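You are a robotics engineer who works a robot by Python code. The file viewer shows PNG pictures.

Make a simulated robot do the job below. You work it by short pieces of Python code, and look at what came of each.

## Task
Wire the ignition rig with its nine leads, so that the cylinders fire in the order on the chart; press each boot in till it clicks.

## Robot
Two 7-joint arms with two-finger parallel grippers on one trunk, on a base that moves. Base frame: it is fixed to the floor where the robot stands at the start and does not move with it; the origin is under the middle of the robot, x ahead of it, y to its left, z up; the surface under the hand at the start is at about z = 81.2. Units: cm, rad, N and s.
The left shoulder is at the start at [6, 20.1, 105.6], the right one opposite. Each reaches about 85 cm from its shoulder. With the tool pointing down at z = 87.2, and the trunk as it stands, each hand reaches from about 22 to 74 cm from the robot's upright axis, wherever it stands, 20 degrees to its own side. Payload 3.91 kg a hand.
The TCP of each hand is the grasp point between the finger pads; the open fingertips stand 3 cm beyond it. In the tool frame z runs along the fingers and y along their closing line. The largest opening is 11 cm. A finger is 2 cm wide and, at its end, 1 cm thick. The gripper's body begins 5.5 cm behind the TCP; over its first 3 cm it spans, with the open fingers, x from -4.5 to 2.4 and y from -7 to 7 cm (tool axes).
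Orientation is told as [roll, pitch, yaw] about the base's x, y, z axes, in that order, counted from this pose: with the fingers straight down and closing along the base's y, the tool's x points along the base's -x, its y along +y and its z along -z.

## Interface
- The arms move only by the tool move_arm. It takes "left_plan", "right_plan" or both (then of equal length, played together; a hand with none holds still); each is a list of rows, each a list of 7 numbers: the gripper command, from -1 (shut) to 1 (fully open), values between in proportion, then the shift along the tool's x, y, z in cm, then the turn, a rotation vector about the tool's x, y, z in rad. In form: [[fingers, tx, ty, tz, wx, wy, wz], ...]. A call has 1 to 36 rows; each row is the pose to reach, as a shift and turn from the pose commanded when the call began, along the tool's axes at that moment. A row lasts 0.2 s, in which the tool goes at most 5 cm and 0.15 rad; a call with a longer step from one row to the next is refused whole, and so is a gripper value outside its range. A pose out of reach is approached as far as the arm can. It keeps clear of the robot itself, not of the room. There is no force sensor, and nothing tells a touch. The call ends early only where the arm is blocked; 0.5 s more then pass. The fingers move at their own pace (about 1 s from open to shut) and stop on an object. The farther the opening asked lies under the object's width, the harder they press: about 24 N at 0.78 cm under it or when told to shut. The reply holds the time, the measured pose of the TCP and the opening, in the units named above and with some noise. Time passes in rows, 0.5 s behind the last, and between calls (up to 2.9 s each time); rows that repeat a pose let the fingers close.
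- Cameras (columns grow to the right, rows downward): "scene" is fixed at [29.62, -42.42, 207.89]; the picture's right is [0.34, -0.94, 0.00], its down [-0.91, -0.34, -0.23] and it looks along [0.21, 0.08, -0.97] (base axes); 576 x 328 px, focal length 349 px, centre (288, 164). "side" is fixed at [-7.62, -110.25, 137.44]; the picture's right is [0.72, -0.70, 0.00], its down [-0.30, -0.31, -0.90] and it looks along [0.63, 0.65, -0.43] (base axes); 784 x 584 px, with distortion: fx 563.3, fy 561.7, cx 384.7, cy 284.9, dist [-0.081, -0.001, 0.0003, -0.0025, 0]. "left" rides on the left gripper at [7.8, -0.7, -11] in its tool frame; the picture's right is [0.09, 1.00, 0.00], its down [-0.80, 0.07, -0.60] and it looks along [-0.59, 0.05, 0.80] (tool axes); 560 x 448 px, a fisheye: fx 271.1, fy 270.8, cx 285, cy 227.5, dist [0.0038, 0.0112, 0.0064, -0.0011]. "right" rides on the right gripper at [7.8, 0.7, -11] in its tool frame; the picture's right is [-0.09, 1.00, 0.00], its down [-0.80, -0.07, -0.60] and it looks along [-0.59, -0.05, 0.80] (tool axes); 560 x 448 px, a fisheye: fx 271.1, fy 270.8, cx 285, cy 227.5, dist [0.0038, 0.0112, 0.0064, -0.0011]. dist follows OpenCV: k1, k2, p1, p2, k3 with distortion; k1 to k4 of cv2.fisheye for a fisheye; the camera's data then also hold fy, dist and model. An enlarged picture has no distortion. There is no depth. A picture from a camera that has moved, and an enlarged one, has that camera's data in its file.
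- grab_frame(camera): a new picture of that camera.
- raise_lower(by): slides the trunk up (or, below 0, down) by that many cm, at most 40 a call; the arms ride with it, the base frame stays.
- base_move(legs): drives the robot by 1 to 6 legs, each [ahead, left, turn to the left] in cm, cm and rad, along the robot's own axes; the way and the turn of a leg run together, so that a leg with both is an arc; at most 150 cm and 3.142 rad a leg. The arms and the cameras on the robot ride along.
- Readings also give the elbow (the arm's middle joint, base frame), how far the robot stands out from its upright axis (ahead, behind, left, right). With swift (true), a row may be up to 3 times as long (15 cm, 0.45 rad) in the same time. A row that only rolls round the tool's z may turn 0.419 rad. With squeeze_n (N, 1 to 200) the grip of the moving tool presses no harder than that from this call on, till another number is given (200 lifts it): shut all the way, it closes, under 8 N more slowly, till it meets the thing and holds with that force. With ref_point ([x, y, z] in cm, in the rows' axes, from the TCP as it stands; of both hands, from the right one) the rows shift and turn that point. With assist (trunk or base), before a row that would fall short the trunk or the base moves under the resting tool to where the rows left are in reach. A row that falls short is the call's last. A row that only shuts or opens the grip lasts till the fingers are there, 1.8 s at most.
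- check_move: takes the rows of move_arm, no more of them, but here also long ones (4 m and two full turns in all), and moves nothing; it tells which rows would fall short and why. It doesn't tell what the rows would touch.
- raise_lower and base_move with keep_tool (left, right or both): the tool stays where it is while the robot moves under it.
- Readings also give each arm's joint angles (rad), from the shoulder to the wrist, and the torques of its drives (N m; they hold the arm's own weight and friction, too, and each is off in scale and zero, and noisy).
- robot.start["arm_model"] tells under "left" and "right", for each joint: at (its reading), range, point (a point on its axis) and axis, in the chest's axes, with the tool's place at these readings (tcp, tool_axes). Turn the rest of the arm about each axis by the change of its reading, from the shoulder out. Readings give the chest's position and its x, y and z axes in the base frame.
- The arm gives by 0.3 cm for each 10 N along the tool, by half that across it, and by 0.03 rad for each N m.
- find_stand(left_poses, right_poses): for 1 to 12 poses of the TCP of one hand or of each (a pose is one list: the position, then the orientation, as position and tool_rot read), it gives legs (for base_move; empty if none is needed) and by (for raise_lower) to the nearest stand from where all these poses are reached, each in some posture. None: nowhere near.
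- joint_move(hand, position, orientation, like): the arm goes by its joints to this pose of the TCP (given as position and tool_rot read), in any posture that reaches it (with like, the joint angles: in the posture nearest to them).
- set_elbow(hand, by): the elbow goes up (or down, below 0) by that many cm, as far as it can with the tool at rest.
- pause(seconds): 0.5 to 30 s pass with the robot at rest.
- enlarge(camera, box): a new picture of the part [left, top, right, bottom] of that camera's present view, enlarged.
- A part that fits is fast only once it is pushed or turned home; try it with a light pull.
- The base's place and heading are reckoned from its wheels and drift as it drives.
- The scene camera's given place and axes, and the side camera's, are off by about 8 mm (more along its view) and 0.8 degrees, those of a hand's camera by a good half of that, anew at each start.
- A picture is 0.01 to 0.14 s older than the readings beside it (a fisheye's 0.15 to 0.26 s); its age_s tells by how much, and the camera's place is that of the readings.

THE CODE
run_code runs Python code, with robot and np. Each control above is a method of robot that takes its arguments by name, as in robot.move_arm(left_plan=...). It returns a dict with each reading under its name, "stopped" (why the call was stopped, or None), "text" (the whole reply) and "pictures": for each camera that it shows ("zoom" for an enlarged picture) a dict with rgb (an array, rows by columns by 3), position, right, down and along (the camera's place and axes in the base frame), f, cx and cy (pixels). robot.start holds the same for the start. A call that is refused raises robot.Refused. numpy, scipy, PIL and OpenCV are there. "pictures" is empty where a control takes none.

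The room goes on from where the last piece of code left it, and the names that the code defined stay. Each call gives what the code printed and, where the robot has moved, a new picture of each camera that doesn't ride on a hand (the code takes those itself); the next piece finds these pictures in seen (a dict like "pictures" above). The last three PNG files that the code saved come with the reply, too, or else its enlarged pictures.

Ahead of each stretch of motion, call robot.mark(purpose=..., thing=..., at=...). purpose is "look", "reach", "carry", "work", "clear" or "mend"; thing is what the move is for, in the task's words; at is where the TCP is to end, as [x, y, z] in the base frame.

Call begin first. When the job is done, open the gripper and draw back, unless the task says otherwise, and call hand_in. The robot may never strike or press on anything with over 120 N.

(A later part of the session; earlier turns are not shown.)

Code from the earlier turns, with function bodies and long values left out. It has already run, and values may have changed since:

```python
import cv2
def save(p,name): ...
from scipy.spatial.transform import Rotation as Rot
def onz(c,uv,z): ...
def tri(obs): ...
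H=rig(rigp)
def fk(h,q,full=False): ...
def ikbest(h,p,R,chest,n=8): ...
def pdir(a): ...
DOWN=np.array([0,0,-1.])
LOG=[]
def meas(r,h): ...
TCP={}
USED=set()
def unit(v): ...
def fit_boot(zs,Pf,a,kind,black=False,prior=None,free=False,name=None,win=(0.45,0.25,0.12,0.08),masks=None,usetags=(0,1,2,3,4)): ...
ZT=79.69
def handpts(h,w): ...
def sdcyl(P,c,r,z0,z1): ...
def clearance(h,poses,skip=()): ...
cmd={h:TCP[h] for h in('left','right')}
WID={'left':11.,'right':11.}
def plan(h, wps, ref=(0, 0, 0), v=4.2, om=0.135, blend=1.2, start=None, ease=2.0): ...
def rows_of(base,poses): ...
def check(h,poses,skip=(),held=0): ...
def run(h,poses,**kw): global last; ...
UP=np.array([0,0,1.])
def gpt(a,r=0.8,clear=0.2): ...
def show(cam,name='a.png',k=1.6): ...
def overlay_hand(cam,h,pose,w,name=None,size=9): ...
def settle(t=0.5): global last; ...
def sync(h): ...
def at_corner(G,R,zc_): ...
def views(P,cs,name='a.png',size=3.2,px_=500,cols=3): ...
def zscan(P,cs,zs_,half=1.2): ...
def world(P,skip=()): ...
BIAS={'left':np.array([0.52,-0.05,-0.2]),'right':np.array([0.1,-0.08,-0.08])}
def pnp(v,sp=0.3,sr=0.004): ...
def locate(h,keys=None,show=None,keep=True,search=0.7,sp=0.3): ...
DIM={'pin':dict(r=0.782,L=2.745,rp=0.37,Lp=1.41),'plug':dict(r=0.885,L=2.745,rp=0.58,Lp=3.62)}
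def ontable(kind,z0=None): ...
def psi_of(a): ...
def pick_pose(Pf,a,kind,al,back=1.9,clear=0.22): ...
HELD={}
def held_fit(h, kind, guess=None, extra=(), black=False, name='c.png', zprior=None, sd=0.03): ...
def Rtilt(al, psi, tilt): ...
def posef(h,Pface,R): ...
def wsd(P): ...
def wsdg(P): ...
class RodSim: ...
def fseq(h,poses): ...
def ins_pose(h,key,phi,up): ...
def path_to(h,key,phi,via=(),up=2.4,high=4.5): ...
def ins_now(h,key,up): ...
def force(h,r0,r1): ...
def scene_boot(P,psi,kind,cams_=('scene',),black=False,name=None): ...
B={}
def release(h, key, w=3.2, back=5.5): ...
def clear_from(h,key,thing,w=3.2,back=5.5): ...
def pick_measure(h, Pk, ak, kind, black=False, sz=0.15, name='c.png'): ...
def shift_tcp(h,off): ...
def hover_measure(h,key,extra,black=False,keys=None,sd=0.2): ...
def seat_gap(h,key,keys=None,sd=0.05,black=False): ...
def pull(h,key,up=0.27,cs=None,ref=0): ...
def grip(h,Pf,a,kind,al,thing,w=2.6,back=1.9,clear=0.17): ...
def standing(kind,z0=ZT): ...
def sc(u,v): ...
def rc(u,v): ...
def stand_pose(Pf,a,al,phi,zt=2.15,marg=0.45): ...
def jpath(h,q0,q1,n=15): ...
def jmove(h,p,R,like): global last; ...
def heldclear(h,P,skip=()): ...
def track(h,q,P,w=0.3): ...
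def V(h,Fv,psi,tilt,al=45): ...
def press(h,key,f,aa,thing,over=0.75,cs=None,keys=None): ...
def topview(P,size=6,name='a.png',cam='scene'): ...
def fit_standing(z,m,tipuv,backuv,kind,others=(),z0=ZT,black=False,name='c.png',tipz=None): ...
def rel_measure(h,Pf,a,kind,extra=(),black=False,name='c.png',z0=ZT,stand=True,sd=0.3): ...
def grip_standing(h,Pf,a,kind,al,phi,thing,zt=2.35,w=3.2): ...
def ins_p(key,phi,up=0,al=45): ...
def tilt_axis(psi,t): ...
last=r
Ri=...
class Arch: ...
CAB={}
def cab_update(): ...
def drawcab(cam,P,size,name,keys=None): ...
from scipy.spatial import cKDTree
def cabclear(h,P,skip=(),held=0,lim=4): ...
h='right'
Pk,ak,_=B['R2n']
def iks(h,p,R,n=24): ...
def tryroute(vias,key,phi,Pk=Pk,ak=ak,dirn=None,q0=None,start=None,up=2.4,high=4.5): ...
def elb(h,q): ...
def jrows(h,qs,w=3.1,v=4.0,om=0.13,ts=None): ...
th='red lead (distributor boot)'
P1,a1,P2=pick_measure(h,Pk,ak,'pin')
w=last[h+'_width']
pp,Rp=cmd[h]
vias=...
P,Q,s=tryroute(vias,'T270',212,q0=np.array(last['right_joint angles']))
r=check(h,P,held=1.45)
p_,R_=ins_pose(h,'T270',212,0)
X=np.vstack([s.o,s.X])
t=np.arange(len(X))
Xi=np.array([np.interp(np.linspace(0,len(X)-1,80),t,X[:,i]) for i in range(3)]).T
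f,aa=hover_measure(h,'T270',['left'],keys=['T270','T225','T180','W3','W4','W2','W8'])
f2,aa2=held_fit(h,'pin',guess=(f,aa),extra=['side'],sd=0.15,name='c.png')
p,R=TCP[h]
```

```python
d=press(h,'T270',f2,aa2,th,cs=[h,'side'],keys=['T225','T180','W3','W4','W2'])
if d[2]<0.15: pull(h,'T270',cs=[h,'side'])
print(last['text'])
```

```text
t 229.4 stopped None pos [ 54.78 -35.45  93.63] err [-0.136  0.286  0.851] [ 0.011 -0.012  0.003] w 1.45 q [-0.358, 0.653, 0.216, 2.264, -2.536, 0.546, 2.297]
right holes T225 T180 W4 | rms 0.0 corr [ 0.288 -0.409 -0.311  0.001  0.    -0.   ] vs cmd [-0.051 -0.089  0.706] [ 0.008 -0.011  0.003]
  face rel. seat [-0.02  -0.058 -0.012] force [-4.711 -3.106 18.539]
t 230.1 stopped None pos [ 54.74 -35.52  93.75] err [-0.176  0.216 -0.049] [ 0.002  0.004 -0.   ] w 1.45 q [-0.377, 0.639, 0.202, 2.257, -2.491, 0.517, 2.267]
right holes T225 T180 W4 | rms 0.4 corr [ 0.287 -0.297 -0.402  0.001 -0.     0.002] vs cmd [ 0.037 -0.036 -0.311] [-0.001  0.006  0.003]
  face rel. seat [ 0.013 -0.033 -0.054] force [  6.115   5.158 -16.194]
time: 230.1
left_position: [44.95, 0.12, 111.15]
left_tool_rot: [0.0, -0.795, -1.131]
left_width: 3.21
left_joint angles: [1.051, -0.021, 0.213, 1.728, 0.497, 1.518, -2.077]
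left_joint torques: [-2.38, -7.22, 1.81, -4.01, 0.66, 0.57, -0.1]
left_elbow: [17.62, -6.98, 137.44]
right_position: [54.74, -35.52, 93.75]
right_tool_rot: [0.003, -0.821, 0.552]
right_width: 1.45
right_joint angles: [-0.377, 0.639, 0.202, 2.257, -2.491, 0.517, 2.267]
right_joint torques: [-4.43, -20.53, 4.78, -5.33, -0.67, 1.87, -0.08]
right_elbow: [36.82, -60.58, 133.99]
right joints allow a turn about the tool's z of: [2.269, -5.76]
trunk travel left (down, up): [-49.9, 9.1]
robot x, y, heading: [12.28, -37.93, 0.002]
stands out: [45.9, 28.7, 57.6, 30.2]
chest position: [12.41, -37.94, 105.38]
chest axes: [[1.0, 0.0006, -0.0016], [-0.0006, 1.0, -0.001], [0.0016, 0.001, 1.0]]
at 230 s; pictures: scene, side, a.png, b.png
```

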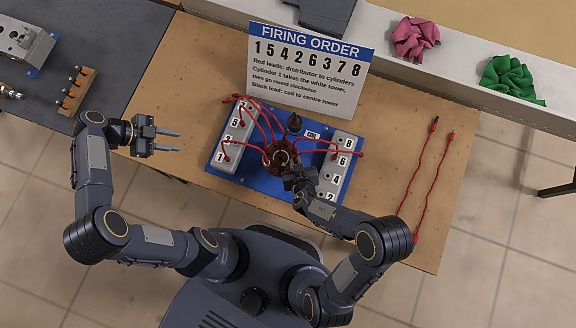

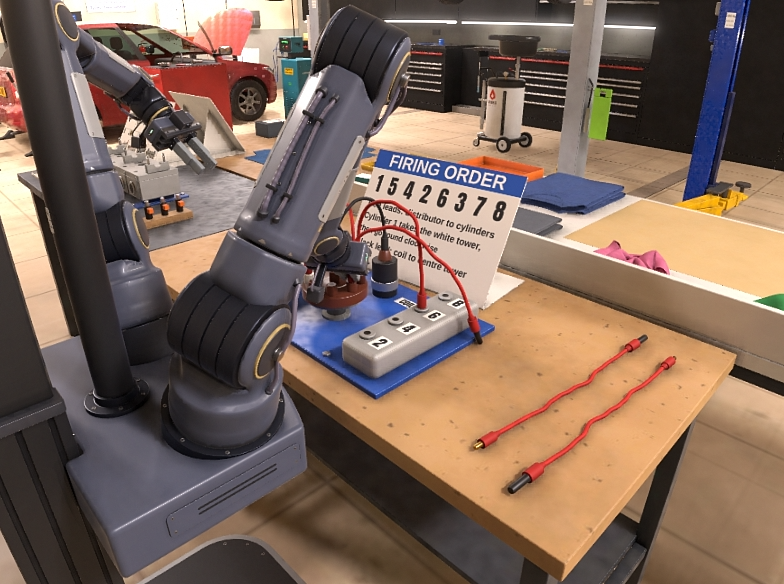

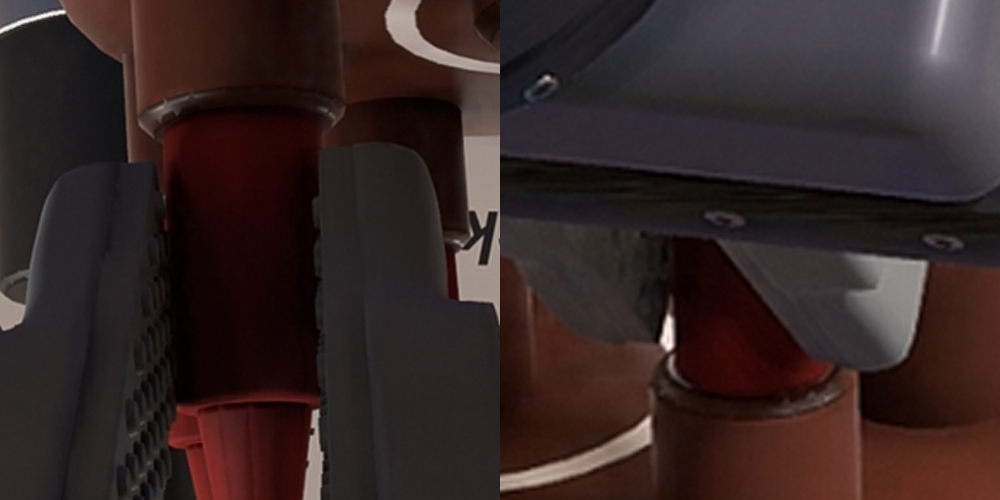

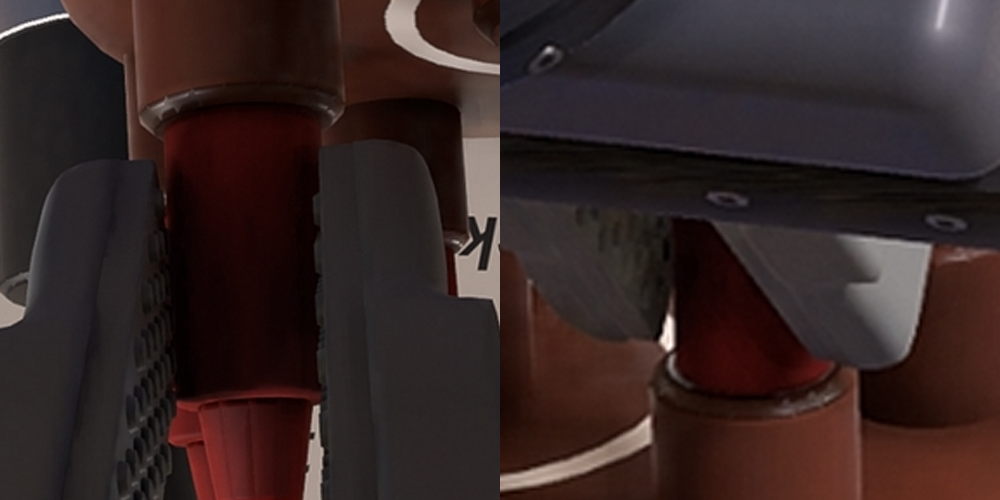

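```python
Pq=np.array([68,-55,83.]); z,m=topview(Pq,6,'a.png','side'); z2,m2=topview(Pq,6,'b.png','scene')
```

```text
at 230 s; pictures: a.png, b.png
```

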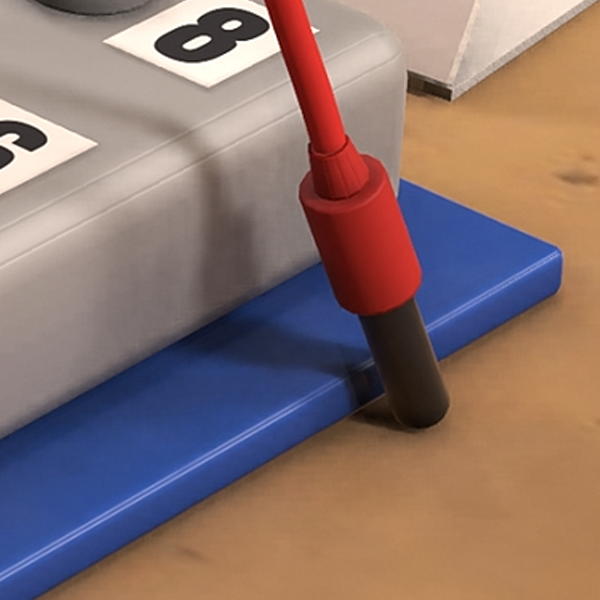

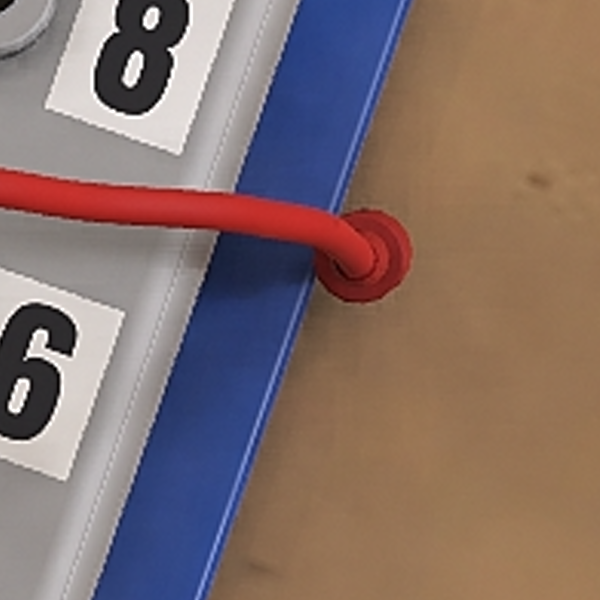

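```python
tip=onz(z,m(422,415),ZT+0.3); bk_=tri([(z,m(343,185)),(z2,m2(356,258))])[0]; a=unit(tip-bk_); print(tip,bk_,np.linalg.norm(tip-bk_))
Pf,a,dm,t=fit_boot([z,z2],bk_+a*2.75,a,'plug',prior=standing('plug'),win=(0.3,0.2,0.1,0.08),name='c.png')
print(Pf,a,'psi %.0f tilt %.0f'%(psi_of(a),np.degrees(np.arcsin(-a[2]))),Pf+a*DIM['plug']['Lp']); B['T270']=(Pf,a,'plug'); CAB['T270']=Arch(H['T270'],DOWN,Pf,a)
CH=np.array(last['chest position']); SL=fk('left',np.array(last['left_joint angles']),True)[2][1]+CH; SR=fk('right',np.array(last['right_joint angles']),True)[2][1]+CH
pts=fk('left',np.array(last['left_joint angles']),True); print(SL,SR,np.linalg.norm(pts[2][3]-pts[2][1]),np.linalg.norm(pts[2][5]-pts[2][3]),np.linalg.norm(pts[2][5]-pts[0]))
for al in(45,35):
  for phi in(-90,-110,-130,-150):
    p,R,f=stand_pose(Pf,a,al,phi,zt=2.35); wr=p-R[:,2]*21.5; print(al,phi,np.round(wr),'%.1f'%np.linalg.norm(wr-SL),clearance('left',[(p,R,2.9)]),cabclear('left',[(p,R,2.9)],skip=('T270',)),ikbest('left',p,R,CH)[:2])
```

```text
[ 70.312 -56.543  79.99 ] [ 68.379 -55.531  85.688] 6.101124771051836
[ 69.326 -55.929  83.201] [ 0.341 -0.14  -0.929] psi -22 tilt 68 [ 70.562 -56.436  79.836]
[ 18.237 -17.724 105.398] [ 18.239 -58.009 105.43 ] 33.8004420090354 31.201584837407633 20.500048309900638
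45 -90 [ 63. -70. 103.] 68.6 {('finger', 'bank'): (1.44, 0)} {} (np.True_, np.float64(30.709039447852064))
45 -110 [ 57. -69. 101.] 64.7 {('finger', 'bank'): (0.83, 0)} {} (np.False_, np.float64(-0.1862645501563495))
45 -130 [ 53. -66.  98.] 59.9 {('finger', 'bank'): (0.27, 0)} {} (np.False_, np.float64(-0.4610936695493133))
45 -150 [ 49. -62.  97.] 54.7 {('finger', 'bank'): (0.01, 0), ('body', 'bank'): (0.29, 0)} {} (np.False_, np.float64(-0.46093888600644517))
35 -90 [ 62. -67. 105.] 65.4 {('finger', 'bank'): (1.46, 0)} {} (np.True_, np.float64(1.591764001715755))
35 -110 [ 57. -66. 103.] 62.1 {('finger', 'bank'): (0.84, 0)} {} (np.False_, np.float64(-0.45950191162778653))
35 -130 [ 54. -64. 101.] 58.0 {('finger', 'bank'): (0.29, 0)} {} (np.False_, np.float64(-0.5353847128254823))
35 -150 [ 51. -60. 100.] 53.7 {('finger', 'bank'): (-0.13, 0), ('body', 'bank'): (0.37, 0)} {('T315', 'body'): (2.9, 0)} (np.False_, np.float64(-0.5566465919306505))
at 230 s; pictures: c.png
```

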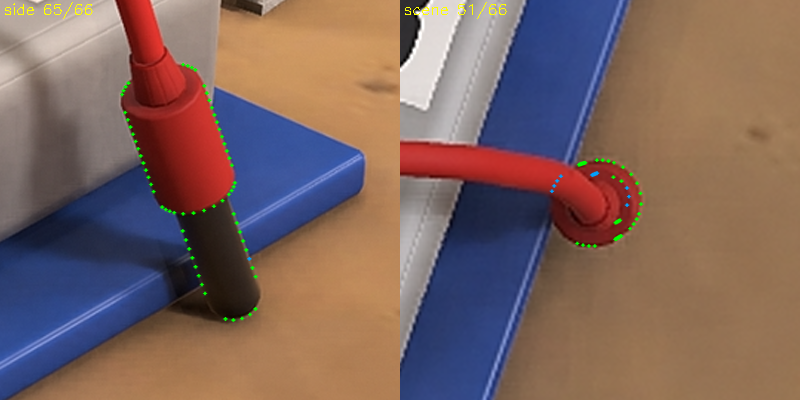

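```python
class TArch(Arch):
    # with twist: m0, m1 are material directions of the two boots; other cables as obstacles
    gj=0.77; tw=0.; m0=None; obs=None
    def hol(s,T):
        TT=np.vstack([s.t0,T,s.t1]); v=s.m0.copy(); c=(TT[:-1]*TT[1:]).sum(1); kb=2*np.cross(TT[:-1],TT[1:])/(1+c)[:,None]
        for i in range(len(TT)-1): v=v-(v@TT[i+1])/(1+c[i])*(TT[i]+TT[i+1])
        ang=np.arctan2(np.cross(v,s.m1)@s.t1,v@s.m1); return s.tw+(ang-s.tw+np.pi)%(2*np.pi)-np.pi,kb
    def E(s,x):
        E,g=Arch.E(s,x); U=x.reshape(-1,3); nu=np.linalg.norm(U,axis=1)[:,None]; T=U/nu; gT=np.zeros_like(T)
        if s.m0 is not None:
            tw,kb=s.hol(T); kt=s.gj*s.k/(s.l*s.n); E+=0.5*kt*tw**2; gT+=kt*tw*0.5*(kb[:-1]+kb[1:]); s._tw=tw
        if s.obs is not None:
            X=s.o0+np.cumsum(T,0)*s.l; Xm=X-T*s.l/2; gX=np.zeros_like(X)
            for Y,half in((X,0),(Xm,1)):
                d,i=s.obs.query(Y); pen=np.maximum(1.2-d,0); E+=s.ko*(pen**2).sum(); gY=-2*s.ko*pen[:,None]*(Y-s.obs.data[i])/np.maximum(d,1e-6)[:,None]; gX+=gY; gT-=half*gY*s.l/2
            gT+=np.cumsum(gX[::-1],0)[::-1]*s.l
        return E,g+((gT-T*(gT*T).sum(1)[:,None])/nu).ravel()
    def solve(s,it=200):
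        Arch.solve(s,it)
        if s.m0 is not None: s.tw=s._tw
        return s
    def hold(s,R,a_tool):
        # twist-free now; the boot's material direction is fixed in the tool from here on
        s.m0=unit(np.cross(s.t0,[1,0.01,0])); TT=np.vstack([s.t0,s.u,s.t1]); v=s.m0.copy()
        for i in range(len(TT)-1): v=v-(v@TT[i+1])/(1+TT[i]@TT[i+1])*(TT[i]+TT[i+1])
        s.m1=v; s.mt=R.T@v; s.tw=0.
    def move(s,face,axis,R,it=120): s.t1=unit(axis); s.o1=np.array(face)-s.t1*3.9; s.m1=R@s.mt; return s.solve(it)
c=TArch(H['T270'],DOWN,Pf,a); p,R,f=stand_pose(Pf,a,42,-117,zt=2.35); c.hold(R,None); c.tw=1.0; c.m1=Rot.from_rotvec(c.t1*1.0).apply(c.m1)
x=c.u.ravel(); E0,g=c.E(x); dx=np.random.default_rng(0).normal(size=x.size)*1e-6; print(c.E(x+dx)[0]-E0,g@dx)
```

```text
-6.476916496467311e-06 -6.538400009418724e-06
at 230 s; pictures: none, as the robot has not moved
```

```python
dx*=10; print((c.E(x+dx)[0]-c.E(x-dx)[0])/2,g@dx)
import matplotlib; matplotlib.use('Agg')
import matplotlib.pyplot as plt
def swingsim(h,key,f0,a0,R0,P,to=None,gj=0.77,skip=(),every=3,name='a.png',sub=1):
    c=TArch(H[key],DOWN,f0,a0); c.gj=gj; c.ko=150; c.obs=cKDTree(np.vstack([v.pts(8) for k,v in CAB.items() if k!=key and k not in skip])); c.solve(); c.hold(R0,None); S=[c.X.copy()]; log=[]
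    PP=list(P)+([(P[-1][0]-UP*u,P[-1][1],0) for u in(2.3,4.6)] if to else [])
    for p,R,w in PP:
        c.move(p+R@HELD[h][0],R@HELD[h][1],R); S.append(c.X.copy()); tr=cKDTree(c.pts()[6:-12]); hd=min(tr.query(Y@R.T+p)[0].min() for Y in handpts(h,1.65).values())
        log.append((round(np.degrees(c.tw)),round(np.linalg.norm(c.F)/100,1),round(np.linalg.norm(c.o1-c.o0)),round(hd,1),round(c.obs.query(c.pts()[8:])[0].min(),1)))
    print('twist,force N,span,hand,others',[tuple(map(float,l)) for l in log[::every]+log[-1:]])
    fig,ax=plt.subplots(1,3,figsize=(15,5.5))
    for a_,(i,j,sg) in zip(ax,((1,0,-1),(1,2,-1),(0,2,1))):
        for k,v in CAB.items():
            if k!=key: X=v.pts(); a_.plot(sg*X[:,i],X[:,j],'k' if k=='TC' else 'gray',lw=2)
        for n,X in enumerate(S[::every]): a_.plot(sg*X[:,i],X[:,j],color=plt.cm.viridis(n*every/len(S)),lw=1)
        a_.plot(sg*S[-1][:,i],S[-1][:,j],'r',lw=3); a_.plot([sg*v[i] for v in H.values()],[v[j] for v in H.values()],'bo',ms=3); a_.set_aspect('equal'); a_.grid()
    fig.tight_layout(); fig.canvas.draw(); save(np.asarray(fig.canvas.buffer_rgba())[:,:,:3].copy(),name); plt.close(fig); return c
hl='left'; al=42; phi=-117; p,R,f=stand_pose(Pf,a,al,phi,zt=2.35); HELD[hl]=(f,pdir(al),'plug')
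VV=lambda F_,psi,tilt:V(hl,F_,psi,tilt,al)
vias=[(p+[0,-0.5,4],R,0),VV([60,-58,94],-118,75),VV([45,-52,102],-135,55),VV([36,-36,107],-178,42),VV([41,-19,111],-225,40),VV([52,-10,107],-260,60)]
pi_,Ri=ins_pose(hl,'W3',85,4.6); P=plan(hl,vias+[(pi_+UP*4,Ri,0),(pi_,Ri,0,0.5)],ref=f,start=(p,R,0)); print(len(P),clearance(hl,[(a_,b_,1.65) for a_,b_,_ in P]),heldclear(hl,P),cabclear(hl,P,skip=('T270',),held=1.65))
c=swingsim(hl,'T270',Pf,a,R,P,to='W3')
```

```text
-6.538405614264775e-05 -6.538400009418719e-05
Traceback (most recent call last):
  File "code131", line 2, in <module>
    import matplotlib; matplotlib.use('Agg')
    ^^^^^^^^^^^^^^^^^
ModuleNotFoundError: No module named 'matplotlib'
at 230 s; pictures: none, as the robot has not moved
```

```python
def drawS(S,key,name,every=3):
    ims=[]
    for (i,j,sg,c0) in((1,0,-1,(-29,58)),(1,2,-1,(-29,102)),(0,2,1,(58,102))):
        im=np.full((500,560,3),255,np.uint8); uv=lambda X:np.c_[280+sg*(X[:,i]-c0[0])*9,250-(X[:,j]-c0[1])*9].astype(np.int32)
        for k,v in CAB.items():
            if k!=key: cv2.polylines(im,[uv(v.pts())],False,(0,0,0) if k=='TC' else (150,150,150),4,cv2.LINE_AA)
        for n,X in enumerate(S[::every]): t=n*every/len(S); cv2.polylines(im,[uv(X)],False,(0,int(200*t),int(255*(1-t))),1,cv2.LINE_AA)
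        cv2.polylines(im,[uv(S[-1])],False,(230,0,0),4,cv2.LINE_AA)
        for u in uv(np.array(list(H.values()))): cv2.circle(im,tuple(map(int,u)),4,(0,0,200),-1)
        ims.append(im)
    save(np.hstack(ims),name)
def swingsim(h,key,f0,a0,R0,P,to=None,gj=0.77,skip=(),every=3,name='a.png'):
    c=TArch(H[key],DOWN,f0,a0); c.gj=gj; c.ko=150; c.obs=cKDTree(np.vstack([v.pts(8) for k,v in CAB.items() if k!=key and k not in skip])); c.solve(); c.hold(R0,None); S=[c.X.copy()]; log=[]
    PP=list(P)+([(P[-1][0]-UP*u,P[-1][1],0) for u in(2.3,4.6)] if to else [])
    for p,R,w in PP:
        c.move(p+R@HELD[h][0],R@HELD[h][1],R); S.append(c.X.copy()); tr=cKDTree(c.pts()[6:-12]); hd=min(tr.query(Y@R.T+p)[0].min() for Y in handpts(h,1.65).values())
        log.append((round(np.degrees(c.tw)),round(np.linalg.norm(c.F)/100,1),round(np.linalg.norm(c.o1-c.o0)),round(hd,1),round(c.obs.query(c.pts()[8:])[0].min(),1)))
    print('twist,force N,span,hand,others',[tuple(map(float,l)) for l in log[::every]+log[-1:]]); drawS(S,key,name,every); return c
hl='left'; al=42; phi=-117; p,R,f=stand_pose(Pf,a,al,phi,zt=2.35); HELD[hl]=(f,pdir(al),'plug')
VV=lambda F_,psi,tilt:V(hl,F_,psi,tilt,al)
vias=[(p+[0,-0.5,4],R,0),VV([60,-58,94],-118,75),VV([45,-52,102],-135,55),VV([36,-36,107],-178,42),VV([41,-19,111],-225,40),VV([52,-10,107],-260,60)]
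pi_,Ri=ins_pose(hl,'W3',85,4.6); P=plan(hl,vias+[(pi_+UP*4,Ri,0),(pi_,Ri,0,0.5)],ref=f,start=(p,R,0)); print(len(P),clearance(hl,[(a_,b_,1.65) for a_,b_,_ in P]),heldclear(hl,P),cabclear(hl,P,skip=('T270',),held=1.65))
c=swingsim(hl,'T270',Pf,a,R,P,to='W3')
```

```text
35 {('finger', 'bank'): (1.0, 0)} {'table': (0.93, 0), 'plate': (0.59, 0), 'W3': (0.7, 34)} {('T90', 'body'): (1.5, 34), ('T135', 'finger'): (1.4, 28), ('T135', 'boot'): (3.2, 26), ('T135', 'body'): (2.4, 34)}
twist,force N,span,hand,others [(0.0, 0.2, 25.0, 2.5, 2.1), (-16.0, 0.2, 23.0, 2.8, 3.4), (-48.0, 0.3, 21.0, 2.7, 3.8), (-91.0, 0.4, 21.0, 2.6, 3.8), (-120.0, 0.4, 21.0, 2.4, 3.3), (-152.0, 0.4, 23.0, 2.6, 3.2), (-175.0, 0.3, 24.0, 2.8, 2.8), (-201.0, 0.3, 27.0, 3.3, 3.3), (-221.0, 0.3, 27.0, 3.4, 3.3), (-239.0, 0.3, 27.0, 3.6, 3.6), (-246.0, 0.3, 24.0, 3.5, 3.3), (-253.0, 0.3, 23.0, 3.4, 1.8), (-251.0, 0.3, 23.0, 3.2, 2.0), (-251.0, 0.3, 23.0, 3.2, 2.0)]
at 230 s; pictures: a.png
```

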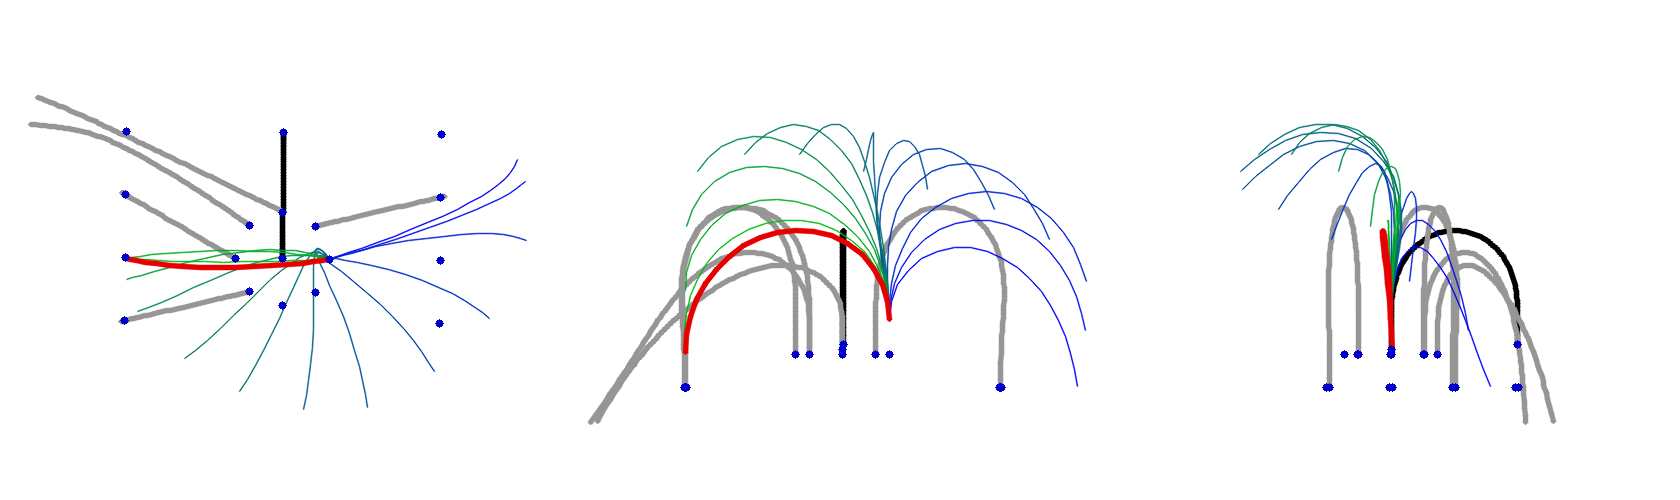

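```python
def pad(P,n,h,lead=0):
    P=[(cmd[h][0],cmd[h][1],WID[h])]*lead+list(P); return P+[P[-1]]*(n-len(P))
def check2(PL,PR):
    idx=range(len(PL)) if len(PL)<=36 else [int(i) for i in np.linspace(0,len(PL)-1,36)]
    r=robot.check_move(left_plan=rows_of(cmd['left'],[PL[i] for i in idx]),right_plan=rows_of(cmd['right'],[PR[i] for i in idx])); print(len(PL),r['text']); return r
def run2(PL,PR):
    global last
    n=len(PL); parts=int(np.ceil(n/36)); sz=int(np.ceil(n/parts))
    for i in range(0,n,sz):
        ps={'left':PL[i:i+sz],'right':PR[i:i+sz]}; r=robot.move_arm(**{k+'_plan':rows_of(cmd[k],v) for k,v in ps.items()}); last=r; LOG.append({k:v for k,v in r.items() if k!='pictures'}); bad=False
        for k,v in ps.items():
            cmd[k]=v[-1][:2]; WID[k]=v[-1][2]; p,R=meas(r,k); e=p-cmd[k][0]; bad|=np.linalg.norm(e)>1.5
            print('t',r['time'],k,r['stopped'],'pos',p,'err',e,Rot.from_matrix(R@cmd[k][1].T).as_rotvec(),'w',r[k+'_width'],'q',r[k+'_joint angles'])
        if r['stopped'] or bad: print(r['text']); raise RuntimeError('move fell short')
    return r
def skel(h,q): pp_,RR,pts,_=fk(h,np.array(q),True); K=[pts[1]+CH,pts[3]+CH,pts[5]+CH,pp_+CH]; return np.vstack([np.linspace(a,b,8) for a,b in zip(K,K[1:])])
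def armgap(QL,QR): return [round(float(cKDTree(skel('left',a)).query(skel('right',b))[0].min()),0) for a,b in zip(QL,QR)]
def armcab(h,Q): return {n:round(float(min(cKDTree(c.pts()).query(skel(h,q)[:17])[0].min() for q in Q)),1) for n,c in CAB.items()}
rel,bk=release('right','T270',3.2,5.5)
PR=rel+plan('right',[bk,(np.array([44,-50,105.]),Rtilt(45,195,62),3.2),(np.array([41,-72,104.]),Rtilt(45,185,40),3.1),(np.array([44,-92,99.]),Rtilt(45,178,22),3.0)],start=rel[-1],blend=0.9)
pa=p-R[:,2]*3
PL=plan(hl,[(np.array([40,-12,112.]),Rtilt(45,140,65),3.2),(np.array([42,-38,108.]),Rtilt(45,190,62),3.1),(np.array([54,-58,97.]),Rtilt(45,230,85),3.0),(pa-R[:,2]*3,R,2.9),(pa,R,2.9,0.6)],blend=1.0)
lead=6; n=max(len(PR),len(PL)+lead); PRr=pad(PR,n,'right'); PLl=pad(PL,n,'left',lead); print(len(PR),len(PL))
QR=track('right',np.array(last['right_joint angles']),PRr); QL=track('left',np.array(last['left_joint angles']),PLl); print(armgap(QL,QR)); print(armcab('left',QL))
print(clearance('right',PR,('T270',)),cabclear('right',PR[3:])); print(clearance('left',PL),cabclear('left',PL)); check2(PLl,PRr)
Q2=track('left',QL[-1],[(p,R,0)]+P); print(np.round(Q2[::4],2)); print(armcab('left',Q2))
```

```text
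20 24
max err 0.00 margin [1.811 1.301 2.135 0.286 0.39  0.59  0.792] end [ 0.394  0.441 -0.431  1.402 -0.339  1.41  -0.619]
max err 15.88 margin [0.202 0.    0.02  0.45  2.24  0.503 0.663] end [ 2.049 -1.466  2.546  0.661 -0.424  1.297  2.339]
[35.0, 35.0, 35.0, 35.0, 36.0, 37.0, 39.0, 40.0, 40.0, 40.0, 40.0, 40.0, 39.0, 39.0, 37.0, 34.0, 32.0, 29.0, 25.0, 22.0, 18.0, 15.0, 12.0, 11.0, 13.0, 15.0, 17.0, 19.0, 21.0, 21.0]
{'T90': 33.9, 'T135': 28.8, 'TC': 32.7, 'T315': 23.1, 'T45': 38.3, 'T0': 37.4, 'T270': 22.4}
{('finger', 'T270'): (0.46, 0), ('finger', 'T225'): (0.68, 1)} {('T270', 'finger'): (3.2, 0)}
{} {('T270', 'finger'): (1.3, 23)}
30 left hand would fall short: row 27, 28, 29, 30 (row 27: joint 2, 3 at its end (1 is at the shoulder); short by 3.3 cm and 0.122 rad; another posture of the arm reaches the last pose; with assist the robot looks for a place from which the rows are in reach)
max err 17.18 margin [0.158 0.    0.    0.567 2.393 0.424 0.645] end [ 1.011  0.742  0.896  1.584 -0.214  1.204 -1.775]
[[ 2.09 -1.47  2.57  0.68 -0.47  1.24  2.36]
 [ 2.04 -1.47  2.46  0.62 -0.12  1.46  2.02]
 [ 1.74 -1.21  2.21  1.16  0.33  1.38  1.57]
 [ 1.46 -0.86  2.03  1.64  0.42  1.32  1.06]
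 [ 1.26 -0.51  1.83  1.89  0.25  1.4   0.53]
 [ 1.2  -0.26  1.66  1.88 -0.07  1.51 -0.02]
 [ 0.89 -0.09  1.15  1.83 -0.26  1.48 -0.67]
 [ 0.96  0.16  0.97  1.69 -0.23  1.33 -1.36]
 [ 1.01  0.64  0.93  1.58 -0.17  1.26 -1.73]]
{'T90': 18.2, 'T135': 19.2, 'TC': 31.0, 'T315': 20.7, 'T45': 22.2, 'T0': 24.4, 'T270': 20.0}
at 230 s; pictures: scene, side
```

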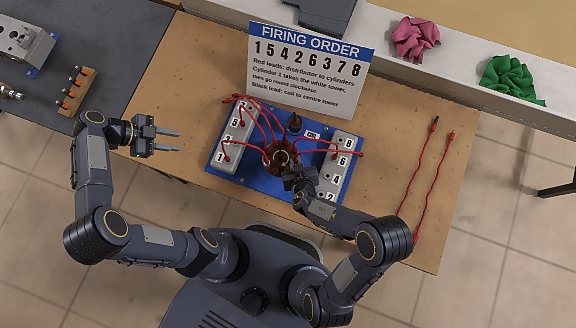

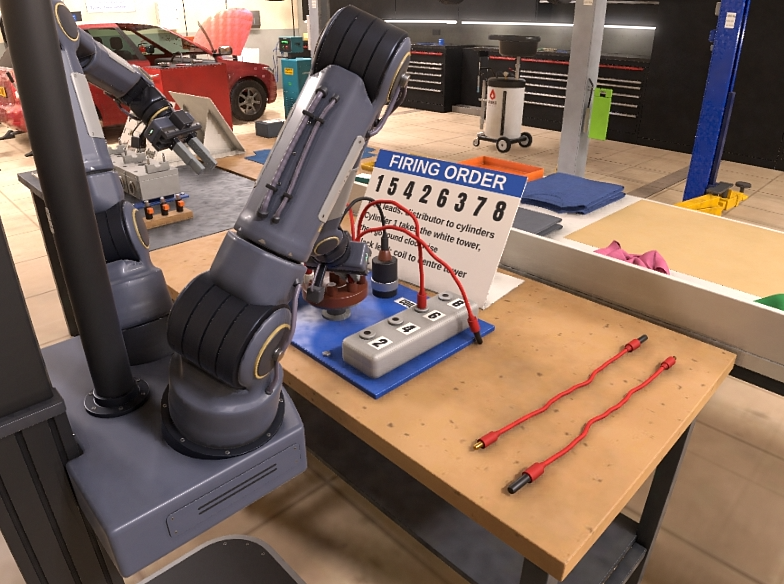

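```python
S=iks('left',pa,R,40)
for q_ in S: print(np.round(q_,2),elb('left',q_))
print(np.round(QL[6::3],2)); print([elb('left',q_)[1] for q_ in QL[6::3]])
print(fk('left',np.array(last['left_joint angles']),True)[3][:3])
```

```text
[-1.07  1.69 -0.59  0.57 -0.43  1.35  2.32] mg 0.37
[-1.19  1.86 -1.34  0.57  0.39  1.34  2.09] mg 0.20
[-0.71  1.72  0.78  0.57 -1.85  1.7   2.48] mg 0.31
[-0.91  1.64 -0.02  0.57  2.11 -1.46 -0.69] mg 0.42
[-1.07  1.69 -0.59  0.57 -0.43  1.35  2.32] [[18.0, -18.0, 105.0], [34.0, -47.0, 112.0], [54.0, -68.0, 102.0]]
[-1.19  1.86 -1.34  0.57  0.39  1.34  2.09] [[18.0, -18.0, 105.0], [30.0, -49.0, 107.0], [54.0, -68.0, 102.0]]
[-0.71  1.72  0.78  0.57 -1.85  1.7   2.48] [[18.0, -18.0, 105.0], [44.0, -40.0, 108.0], [54.0, -68.0, 102.0]]
[-0.91  1.64 -0.02  0.57  2.11 -1.46 -0.69] [[18.0, -18.0, 105.0], [39.0, -44.0, 113.0], [54.0, -68.0, 102.0]]
[[ 0.99 -0.05  0.19  1.76  0.48  1.47 -2.02]
 [ 0.92 -0.41  0.34  2.03  0.34  1.27 -1.54]
 [ 0.95 -0.69  0.71  2.18  0.37  1.18 -0.93]
 [ 1.03 -0.93  1.17  2.15  0.56  1.15 -0.25]
 [ 1.16 -1.11  1.56  1.92  0.62  1.16  0.44]
 [ 1.38 -1.33  1.87  1.53  0.47  1.16  1.1 ]
 [ 1.72 -1.47  2.19  0.93  0.1   1.39  1.78]
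 [ 1.98 -1.47  2.46  0.66 -0.3   1.34  2.28]]
[[17.0, -7.0, 138.0], [10.0, -17.0, 138.0], [6.0, -25.0, 136.0], [4.0, -33.0, 132.0], [6.0, -39.0, 129.0], [12.0, -45.0, 124.0], [23.0, -48.0, 120.0], [32.0, -45.0, 119.0]]
[[-0.002  0.344  0.939]
 [-0.868  0.466 -0.172]
 [ 0.012 -0.326 -0.945]]
at 230 s; pictures: none, as the robot has not moved
```

```python
PL=plan(hl,[(np.array([53,-8,116.]),Rtilt(45,135,55),3.2),(np.array([55,-33,117.]),Rtilt(45,185,50),3.1),(np.array([57,-56,104.]),Rtilt(45,228,72),3.0),(pa-R[:,2]*3.5,R,2.9),(pa,R,2.9,0.6)],blend=1.0)
lead=4; n=max(len(PR),len(PL)+lead); PRr=pad(PR,n,'right'); PLl=pad(PL,n,'left',lead); print(len(PR),len(PL))
QR=track('right',np.array(last['right_joint angles']),PRr); QL=track('left',np.array(last['left_joint angles']),PLl); print(armgap(QL,QR)); print(armcab('left',QL)); print(np.round(QL[4::3],2))
print(clearance('left',PL),cabclear('left',PL)); check2(PLl,PRr)
vias=[(p+[0,-0.5,4],R,0),VV([60,-58,95],-118,72),VV([47,-51,105],-138,48),VV([40,-35,111],-180,32),VV([44,-19,113],-225,35),VV([52,-9.5,110],-258,52)]
pi_,Ri=ins_pose(hl,'W3',86,4.6); P=plan(hl,vias+[(pi_+UP*5,Ri,0),(pi_,Ri,0,0.5)],ref=f,start=(p,R,0)); print(len(P),heldclear(hl,P),cabclear(hl,P,skip=('T270',),held=1.65))
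Q2=track('left',QL[-1],[(p,R,0)]+P); print(np.round(Q2[::4],2))
sq=PLl[::3]+[PLl[-1],(p,R,3)]+P[1::2]+[P[-1]]; sr=pad(PRr[::3],len(sq),'right'); check2(sq,sr)
```

```text
20 26
max err 0.00 margin [1.811 1.301 2.135 0.286 0.39  0.59  0.792] end [ 0.394  0.441 -0.431  1.402 -0.339  1.41  -0.619]
max err 0.00 margin [1.216 0.417 1.74  0.526 1.993 0.411 0.58 ] end [-0.965  1.643 -0.201  0.565 -0.842  1.416  2.42 ]
[35.0, 35.0, 35.0, 35.0, 36.0, 37.0, 39.0, 40.0, 40.0, 40.0, 40.0, 40.0, 40.0, 40.0, 40.0, 40.0, 40.0, 40.0, 38.0, 34.0, 30.0, 27.0, 24.0, 22.0, 22.0, 23.0, 22.0, 22.0, 23.0, 23.0]
{'T90': 30.3, 'T135': 25.7, 'TC': 28.3, 'T315': 20.8, 'T45': 33.9, 'T0': 33.0, 'T270': 18.9}
[[ 0.99 -0.02  0.21  1.72  0.47  1.47 -2.  ]
 [ 0.82 -0.08  0.45  1.69  0.13  1.32 -1.35]
 [ 0.62  0.06  0.72  1.58 -0.29  1.42 -0.57]
 [ 0.28  0.23  0.83  1.56 -0.49  1.49  0.28]
 [-0.15  0.47  0.72  1.41 -0.62  1.6   0.98]
 [-0.52  0.7   0.5   1.35 -0.78  1.51  1.55]
 [-0.84  1.06  0.25  1.02 -0.82  1.57  1.95]
 [-0.97  1.36 -0.    0.81 -0.86  1.47  2.26]
 [-0.97  1.64 -0.18  0.56 -0.86  1.43  2.42]]
{} {('T270', 'finger'): (1.3, 25)}
30 every row is in reach
36 {'table': (0.94, 0), 'plate': (0.59, 0), 'W3': (0.7, 35)} {('T90', 'body'): (1.6, 35), ('T135', 'finger'): (2.2, 29), ('T135', 'body'): (2.3, 35)}
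max err 0.00 margin [1.292 0.394 2.323 0.535 2.026 0.257 0.581] end [ 0.43   0.56  -0.001  1.594  0.346  1.219 -2.22 ]
[[-0.93  1.67 -0.23  0.57 -0.84  1.36  2.42]
 [-0.96  1.45 -0.16  0.63 -0.63  1.51  2.17]
 [-0.94  1.   -0.04  1.09 -0.39  1.43  1.94]
 [-0.8   0.58  0.1   1.48 -0.21  1.39  1.53]
 [-0.59  0.34  0.18  1.63 -0.11  1.61  0.9 ]
 [-0.45  0.2   0.17  1.66 -0.26  1.74  0.2 ]
 [-0.29  0.08  0.08  1.68 -0.39  1.64 -0.57]
 [-0.05  0.1  -0.08  1.63 -0.18  1.39 -1.4 ]
 [ 0.28  0.39 -0.1   1.6   0.31  1.31 -2.07]
 [ 0.43  0.56 -0.    1.59  0.35  1.22 -2.22]]
31 every row is in reach
at 230 s; pictures: scene, side
```

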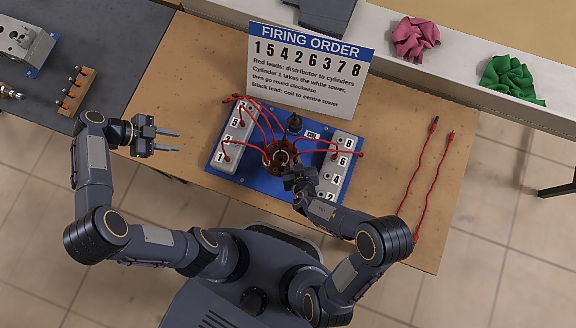

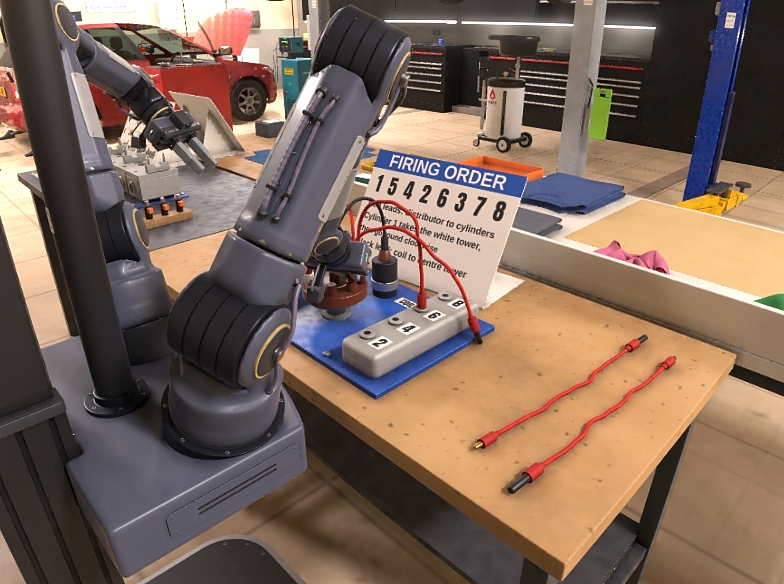

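```python
robot.mark(purpose='clear',thing='red lead (distributor boot)',at=list(map(float,PR[-1][0]))); run('right',PRr[:4]); USED.add('T270')
th='red lead (plug boot)'; h='left'
robot.mark(purpose='reach',thing=th,at=list(map(float,pa))); run2(PLl[4:],PRr[4:]); settle()
P1,a1=rel_measure(h,Pf,a,'plug'); show('left','a.png',1.5)
```

```text
t 231.7 stopped None pos [ 51.57 -37.54  97.78] err [-0.218  0.304  0.429] [ 0.004 -0.005 -0.001] w 3.25 q [-0.449, 0.431, 0.175, 2.36, -2.309, 0.435, 2.161]
t 238.2 left None pos [ 65.56 -58.69  88.4 ] err [-0.255 -0.346  0.122] [-0.003  0.002  0.001] w 2.9 q [-0.86, 1.625, 0.182, 0.592, -1.232, 1.515, 2.496]
t 238.2 right None pos [ 43.86 -91.81  99.  ] err [-0.14  0.19  0.  ] [ 0.008 -0.002  0.   ] w 3.06 q [0.239, 0.463, -0.656, 1.424, -0.237, 1.381, -0.691]
left holes  | rms 0.0 corr [ 0.519  0.162 -0.118  0.     0.     0.   ] vs cmd [ 0.403 -0.231  0.104] [-0.003  0.002  0.001]
seen [ 69.774 -55.403  83.314] [ 0.355 -0.125 -0.926] d [0.448 0.526 0.113] [0.014 0.015 0.003] in tool [0.469 0.273 6.935] [ 0.652 -0.006  0.758] tip [ 71.059 -55.856  79.96 ]
at 239 s; pictures: scene, side, c.png, a.png
```

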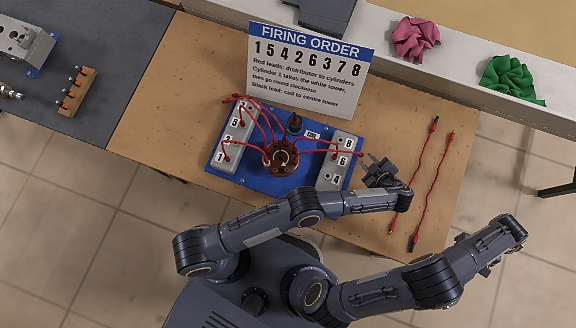

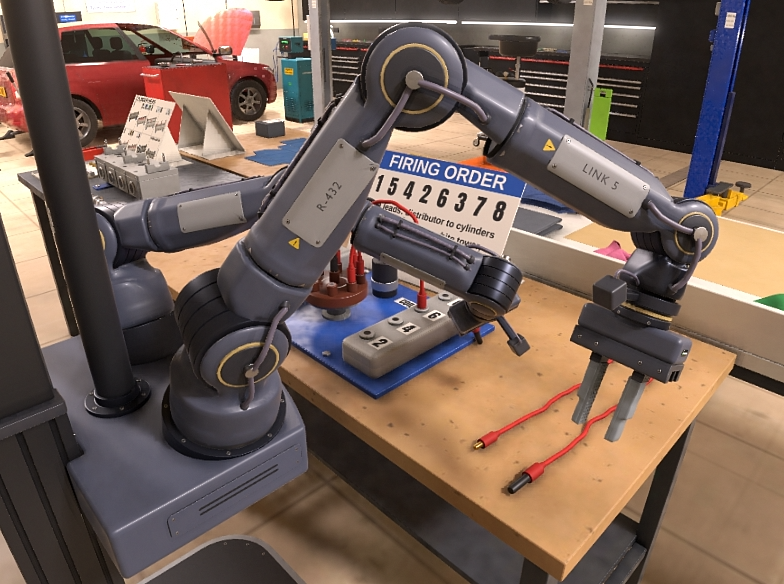

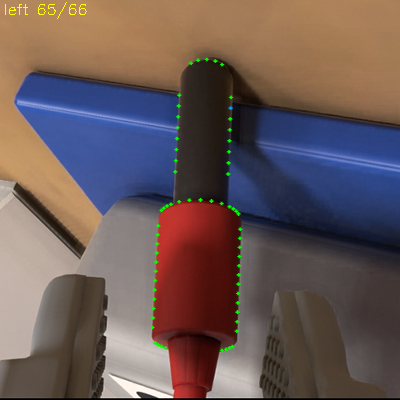

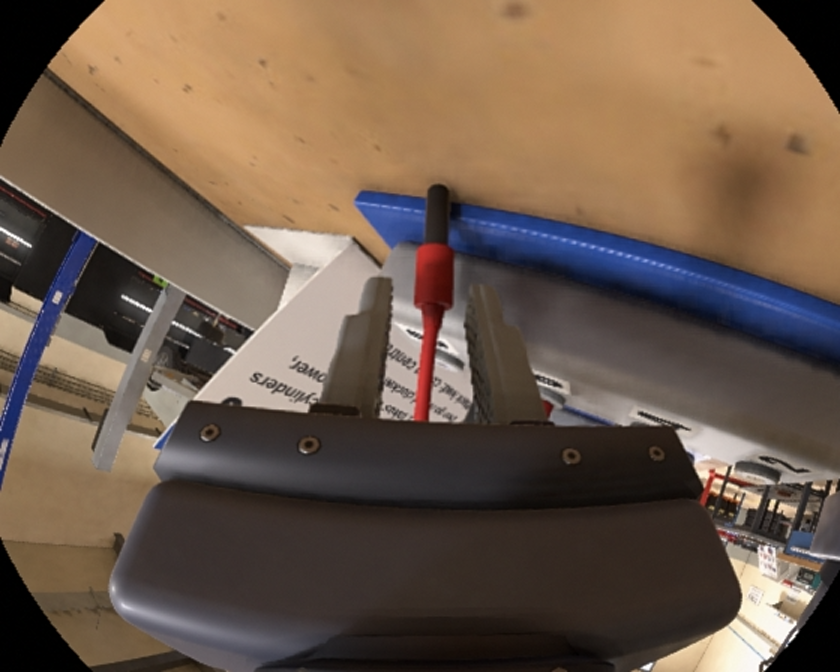

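```python
shift_tcp(h,Pf-P1); p,R,f=grip_standing(h,Pf,a,'plug',al,phi,th,w=2.8); print(last[h+'_width'])
vias=[(p+[0,-0.7,4],R,0),VV([60,-58.5,95],-118,72),VV([47,-51,105],-138,48),VV([40,-35,111],-180,32),VV([44,-19,113.5],-225,35),VV([52,-9,110.5],-258,52)]
pi_,Ri=ins_pose(h,'W3',87,4.7); P=plan(h,vias+[(pi_+UP*5,Ri,0),(pi_,Ri,0,0.5)],ref=f); r=check(h,P,held=1.65); print(heldclear(h,P),cabclear(h,P,skip=('T270',),held=1.65))
settle(); f1,aa1=held_fit(h,'plug',sd=0.1) if locate(h) is not None else None; c=swingsim(h,'T270',Pf,a,R,P,to='W3')
```

```text
{('finger', 'bank'): (0.62, 2)}
t 240.3 stopped None pos [ 67.28 -56.45  86.64] err [-0.197  0.413  0.374] [ 0.005 -0.004  0.001] w 1.68 q [-0.813, 1.621, 0.154, 0.649, -1.248, 1.454, 2.522]
1.68
rows 36 clear {('finger', 'bank'): (1.06, 0)}
every row is in reach
{'table': (0.94, 0), 'plate': (0.64, 0), 'W3': (0.8, 35)} {('T90', 'body'): (1.7, 35), ('T135', 'finger'): (2.3, 29), ('T135', 'body'): (2.3, 35)}
left holes  | rms 0.0 corr [ 0.071 -0.364 -0.231  0.     0.     0.   ] vs cmd [-0.     0.116  0.013] [ 0.002 -0.002 -0.001]
held face [1.132 0.019 3.509] axis [0.66  0.007 0.751] alpha 41.3 d [ 0.06   0.019 -0.032]
twist,force N,span,hand,others [(0.0, 0.2, 25.0, 2.5, 2.1), (-15.0, 0.2, 23.0, 2.8, 3.3), (-42.0, 0.3, 22.0, 2.8, 3.5), (-77.0, 0.4, 21.0, 2.5, 3.5), (-105.0, 0.4, 21.0, 2.5, 3.0), (-142.0, 0.4, 23.0, 2.5, 2.5), (-172.0, 0.3, 24.0, 2.8, 2.1), (-205.0, 0.3, 27.0, 3.3, 2.6), (-228.0, 0.3, 28.0, 3.5, 3.3), (-241.0, 0.4, 29.0, 3.7, 3.6), (-246.0, 0.3, 25.0, 3.5, 3.3), (-254.0, 0.3, 23.0, 3.5, 2.0), (-255.0, 0.3, 23.0, 3.3, 1.8), (-254.0, 0.3, 23.0, 3.2, 2.0)]
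at 241 s; pictures: scene, side, c.png, a.png
```

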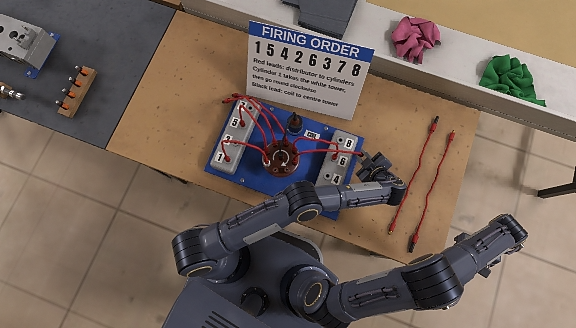

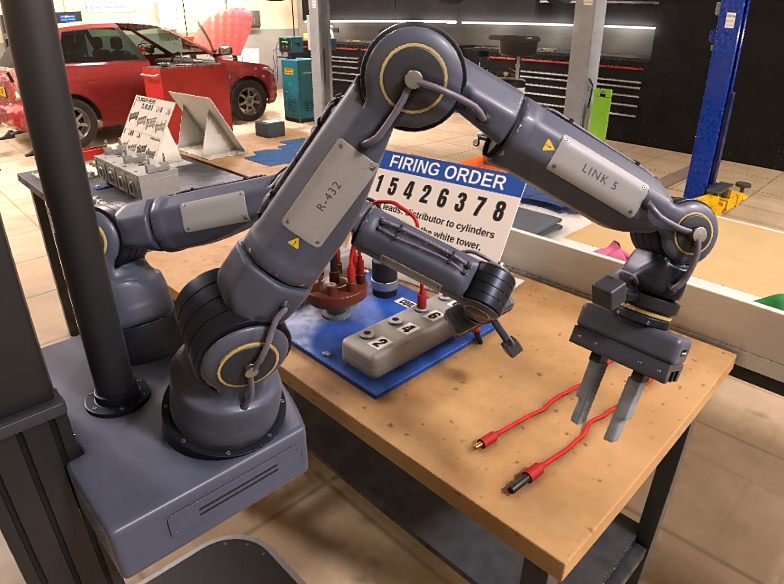

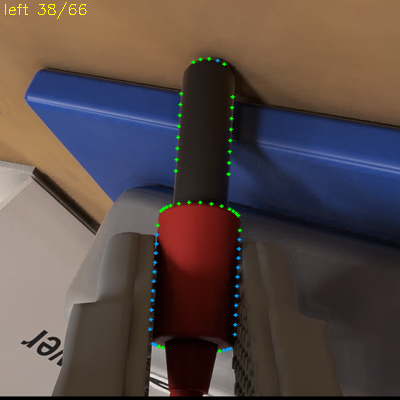

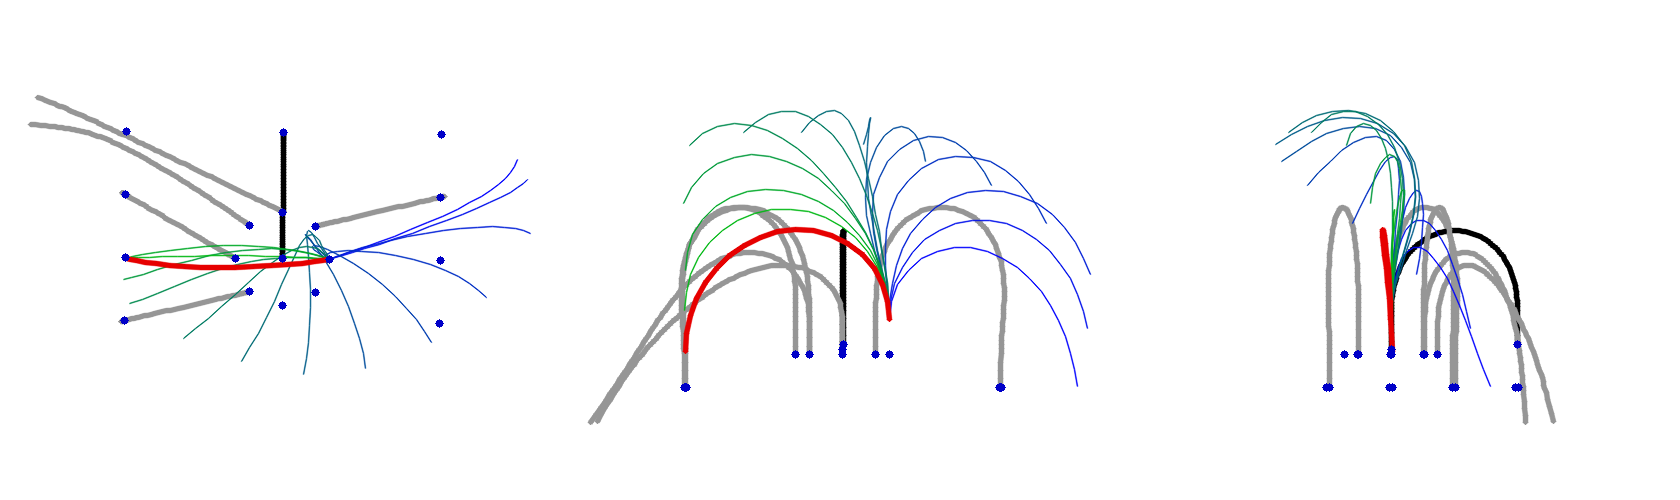

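```python
db=np.array([0.45,0.5,0.1]); HELD[h]=(f1,aa1,'plug'); pi_,Ri=ins_pose(h,'W3',87,4.7); pi_=pi_-db
P=plan(h,vias+[(pi_+UP*5,Ri,0),(pi_,Ri,0,0.5)],ref=f); r=check(h,P,held=1.65); assert 'every row' in r['text']
robot.mark(purpose='carry',thing=th,at=list(map(float,P[-1][0]))); run(h,P); settle(); HOV=last
BIAS[h]=BIAS[h]+db; cmd[h]=(cmd[h][0]+db,cmd[h][1])
f,aa=hover_measure(h,'W3',[],keys=['W3','W7','T180','T225','W2','W4']); views(H['W3']+UP*3,[h,'side','scene'],size=4.5,name='a.png'); drawcab('scene',np.array([60,-27,95.]),18,'b.png',keys=['TC'])
```

```text
rows 36 clear {('finger', 'bank'): (1.06, 0)}
every row is in reach
t 248.9 stopped None pos [ 56.29 -10.29  95.  ] err [-0.491  0.536  0.28 ] [ 0.002 -0.007  0.005] w 1.66 q [1.25, 1.089, 1.478, 1.646, -0.73, 1.37, -1.33]
left holes W3 | rms 0.0 corr [ 0.559  0.126 -0.116 -0.    -0.     0.   ] vs cmd [-0.356  0.089  0.011] [ 0.003 -0.006  0.002]
held face [1.114 0.005 3.505] axis [ 0.662 -0.007  0.749] alpha 41.5 d [-0.018 -0.014 -0.004]
face [-0.346  0.089  4.721] axis [-0.007  0.006 -1.   ] tip [-0.372  0.112  1.101]
at 249 s; pictures: scene, side, c.png, a.png, b.png
```

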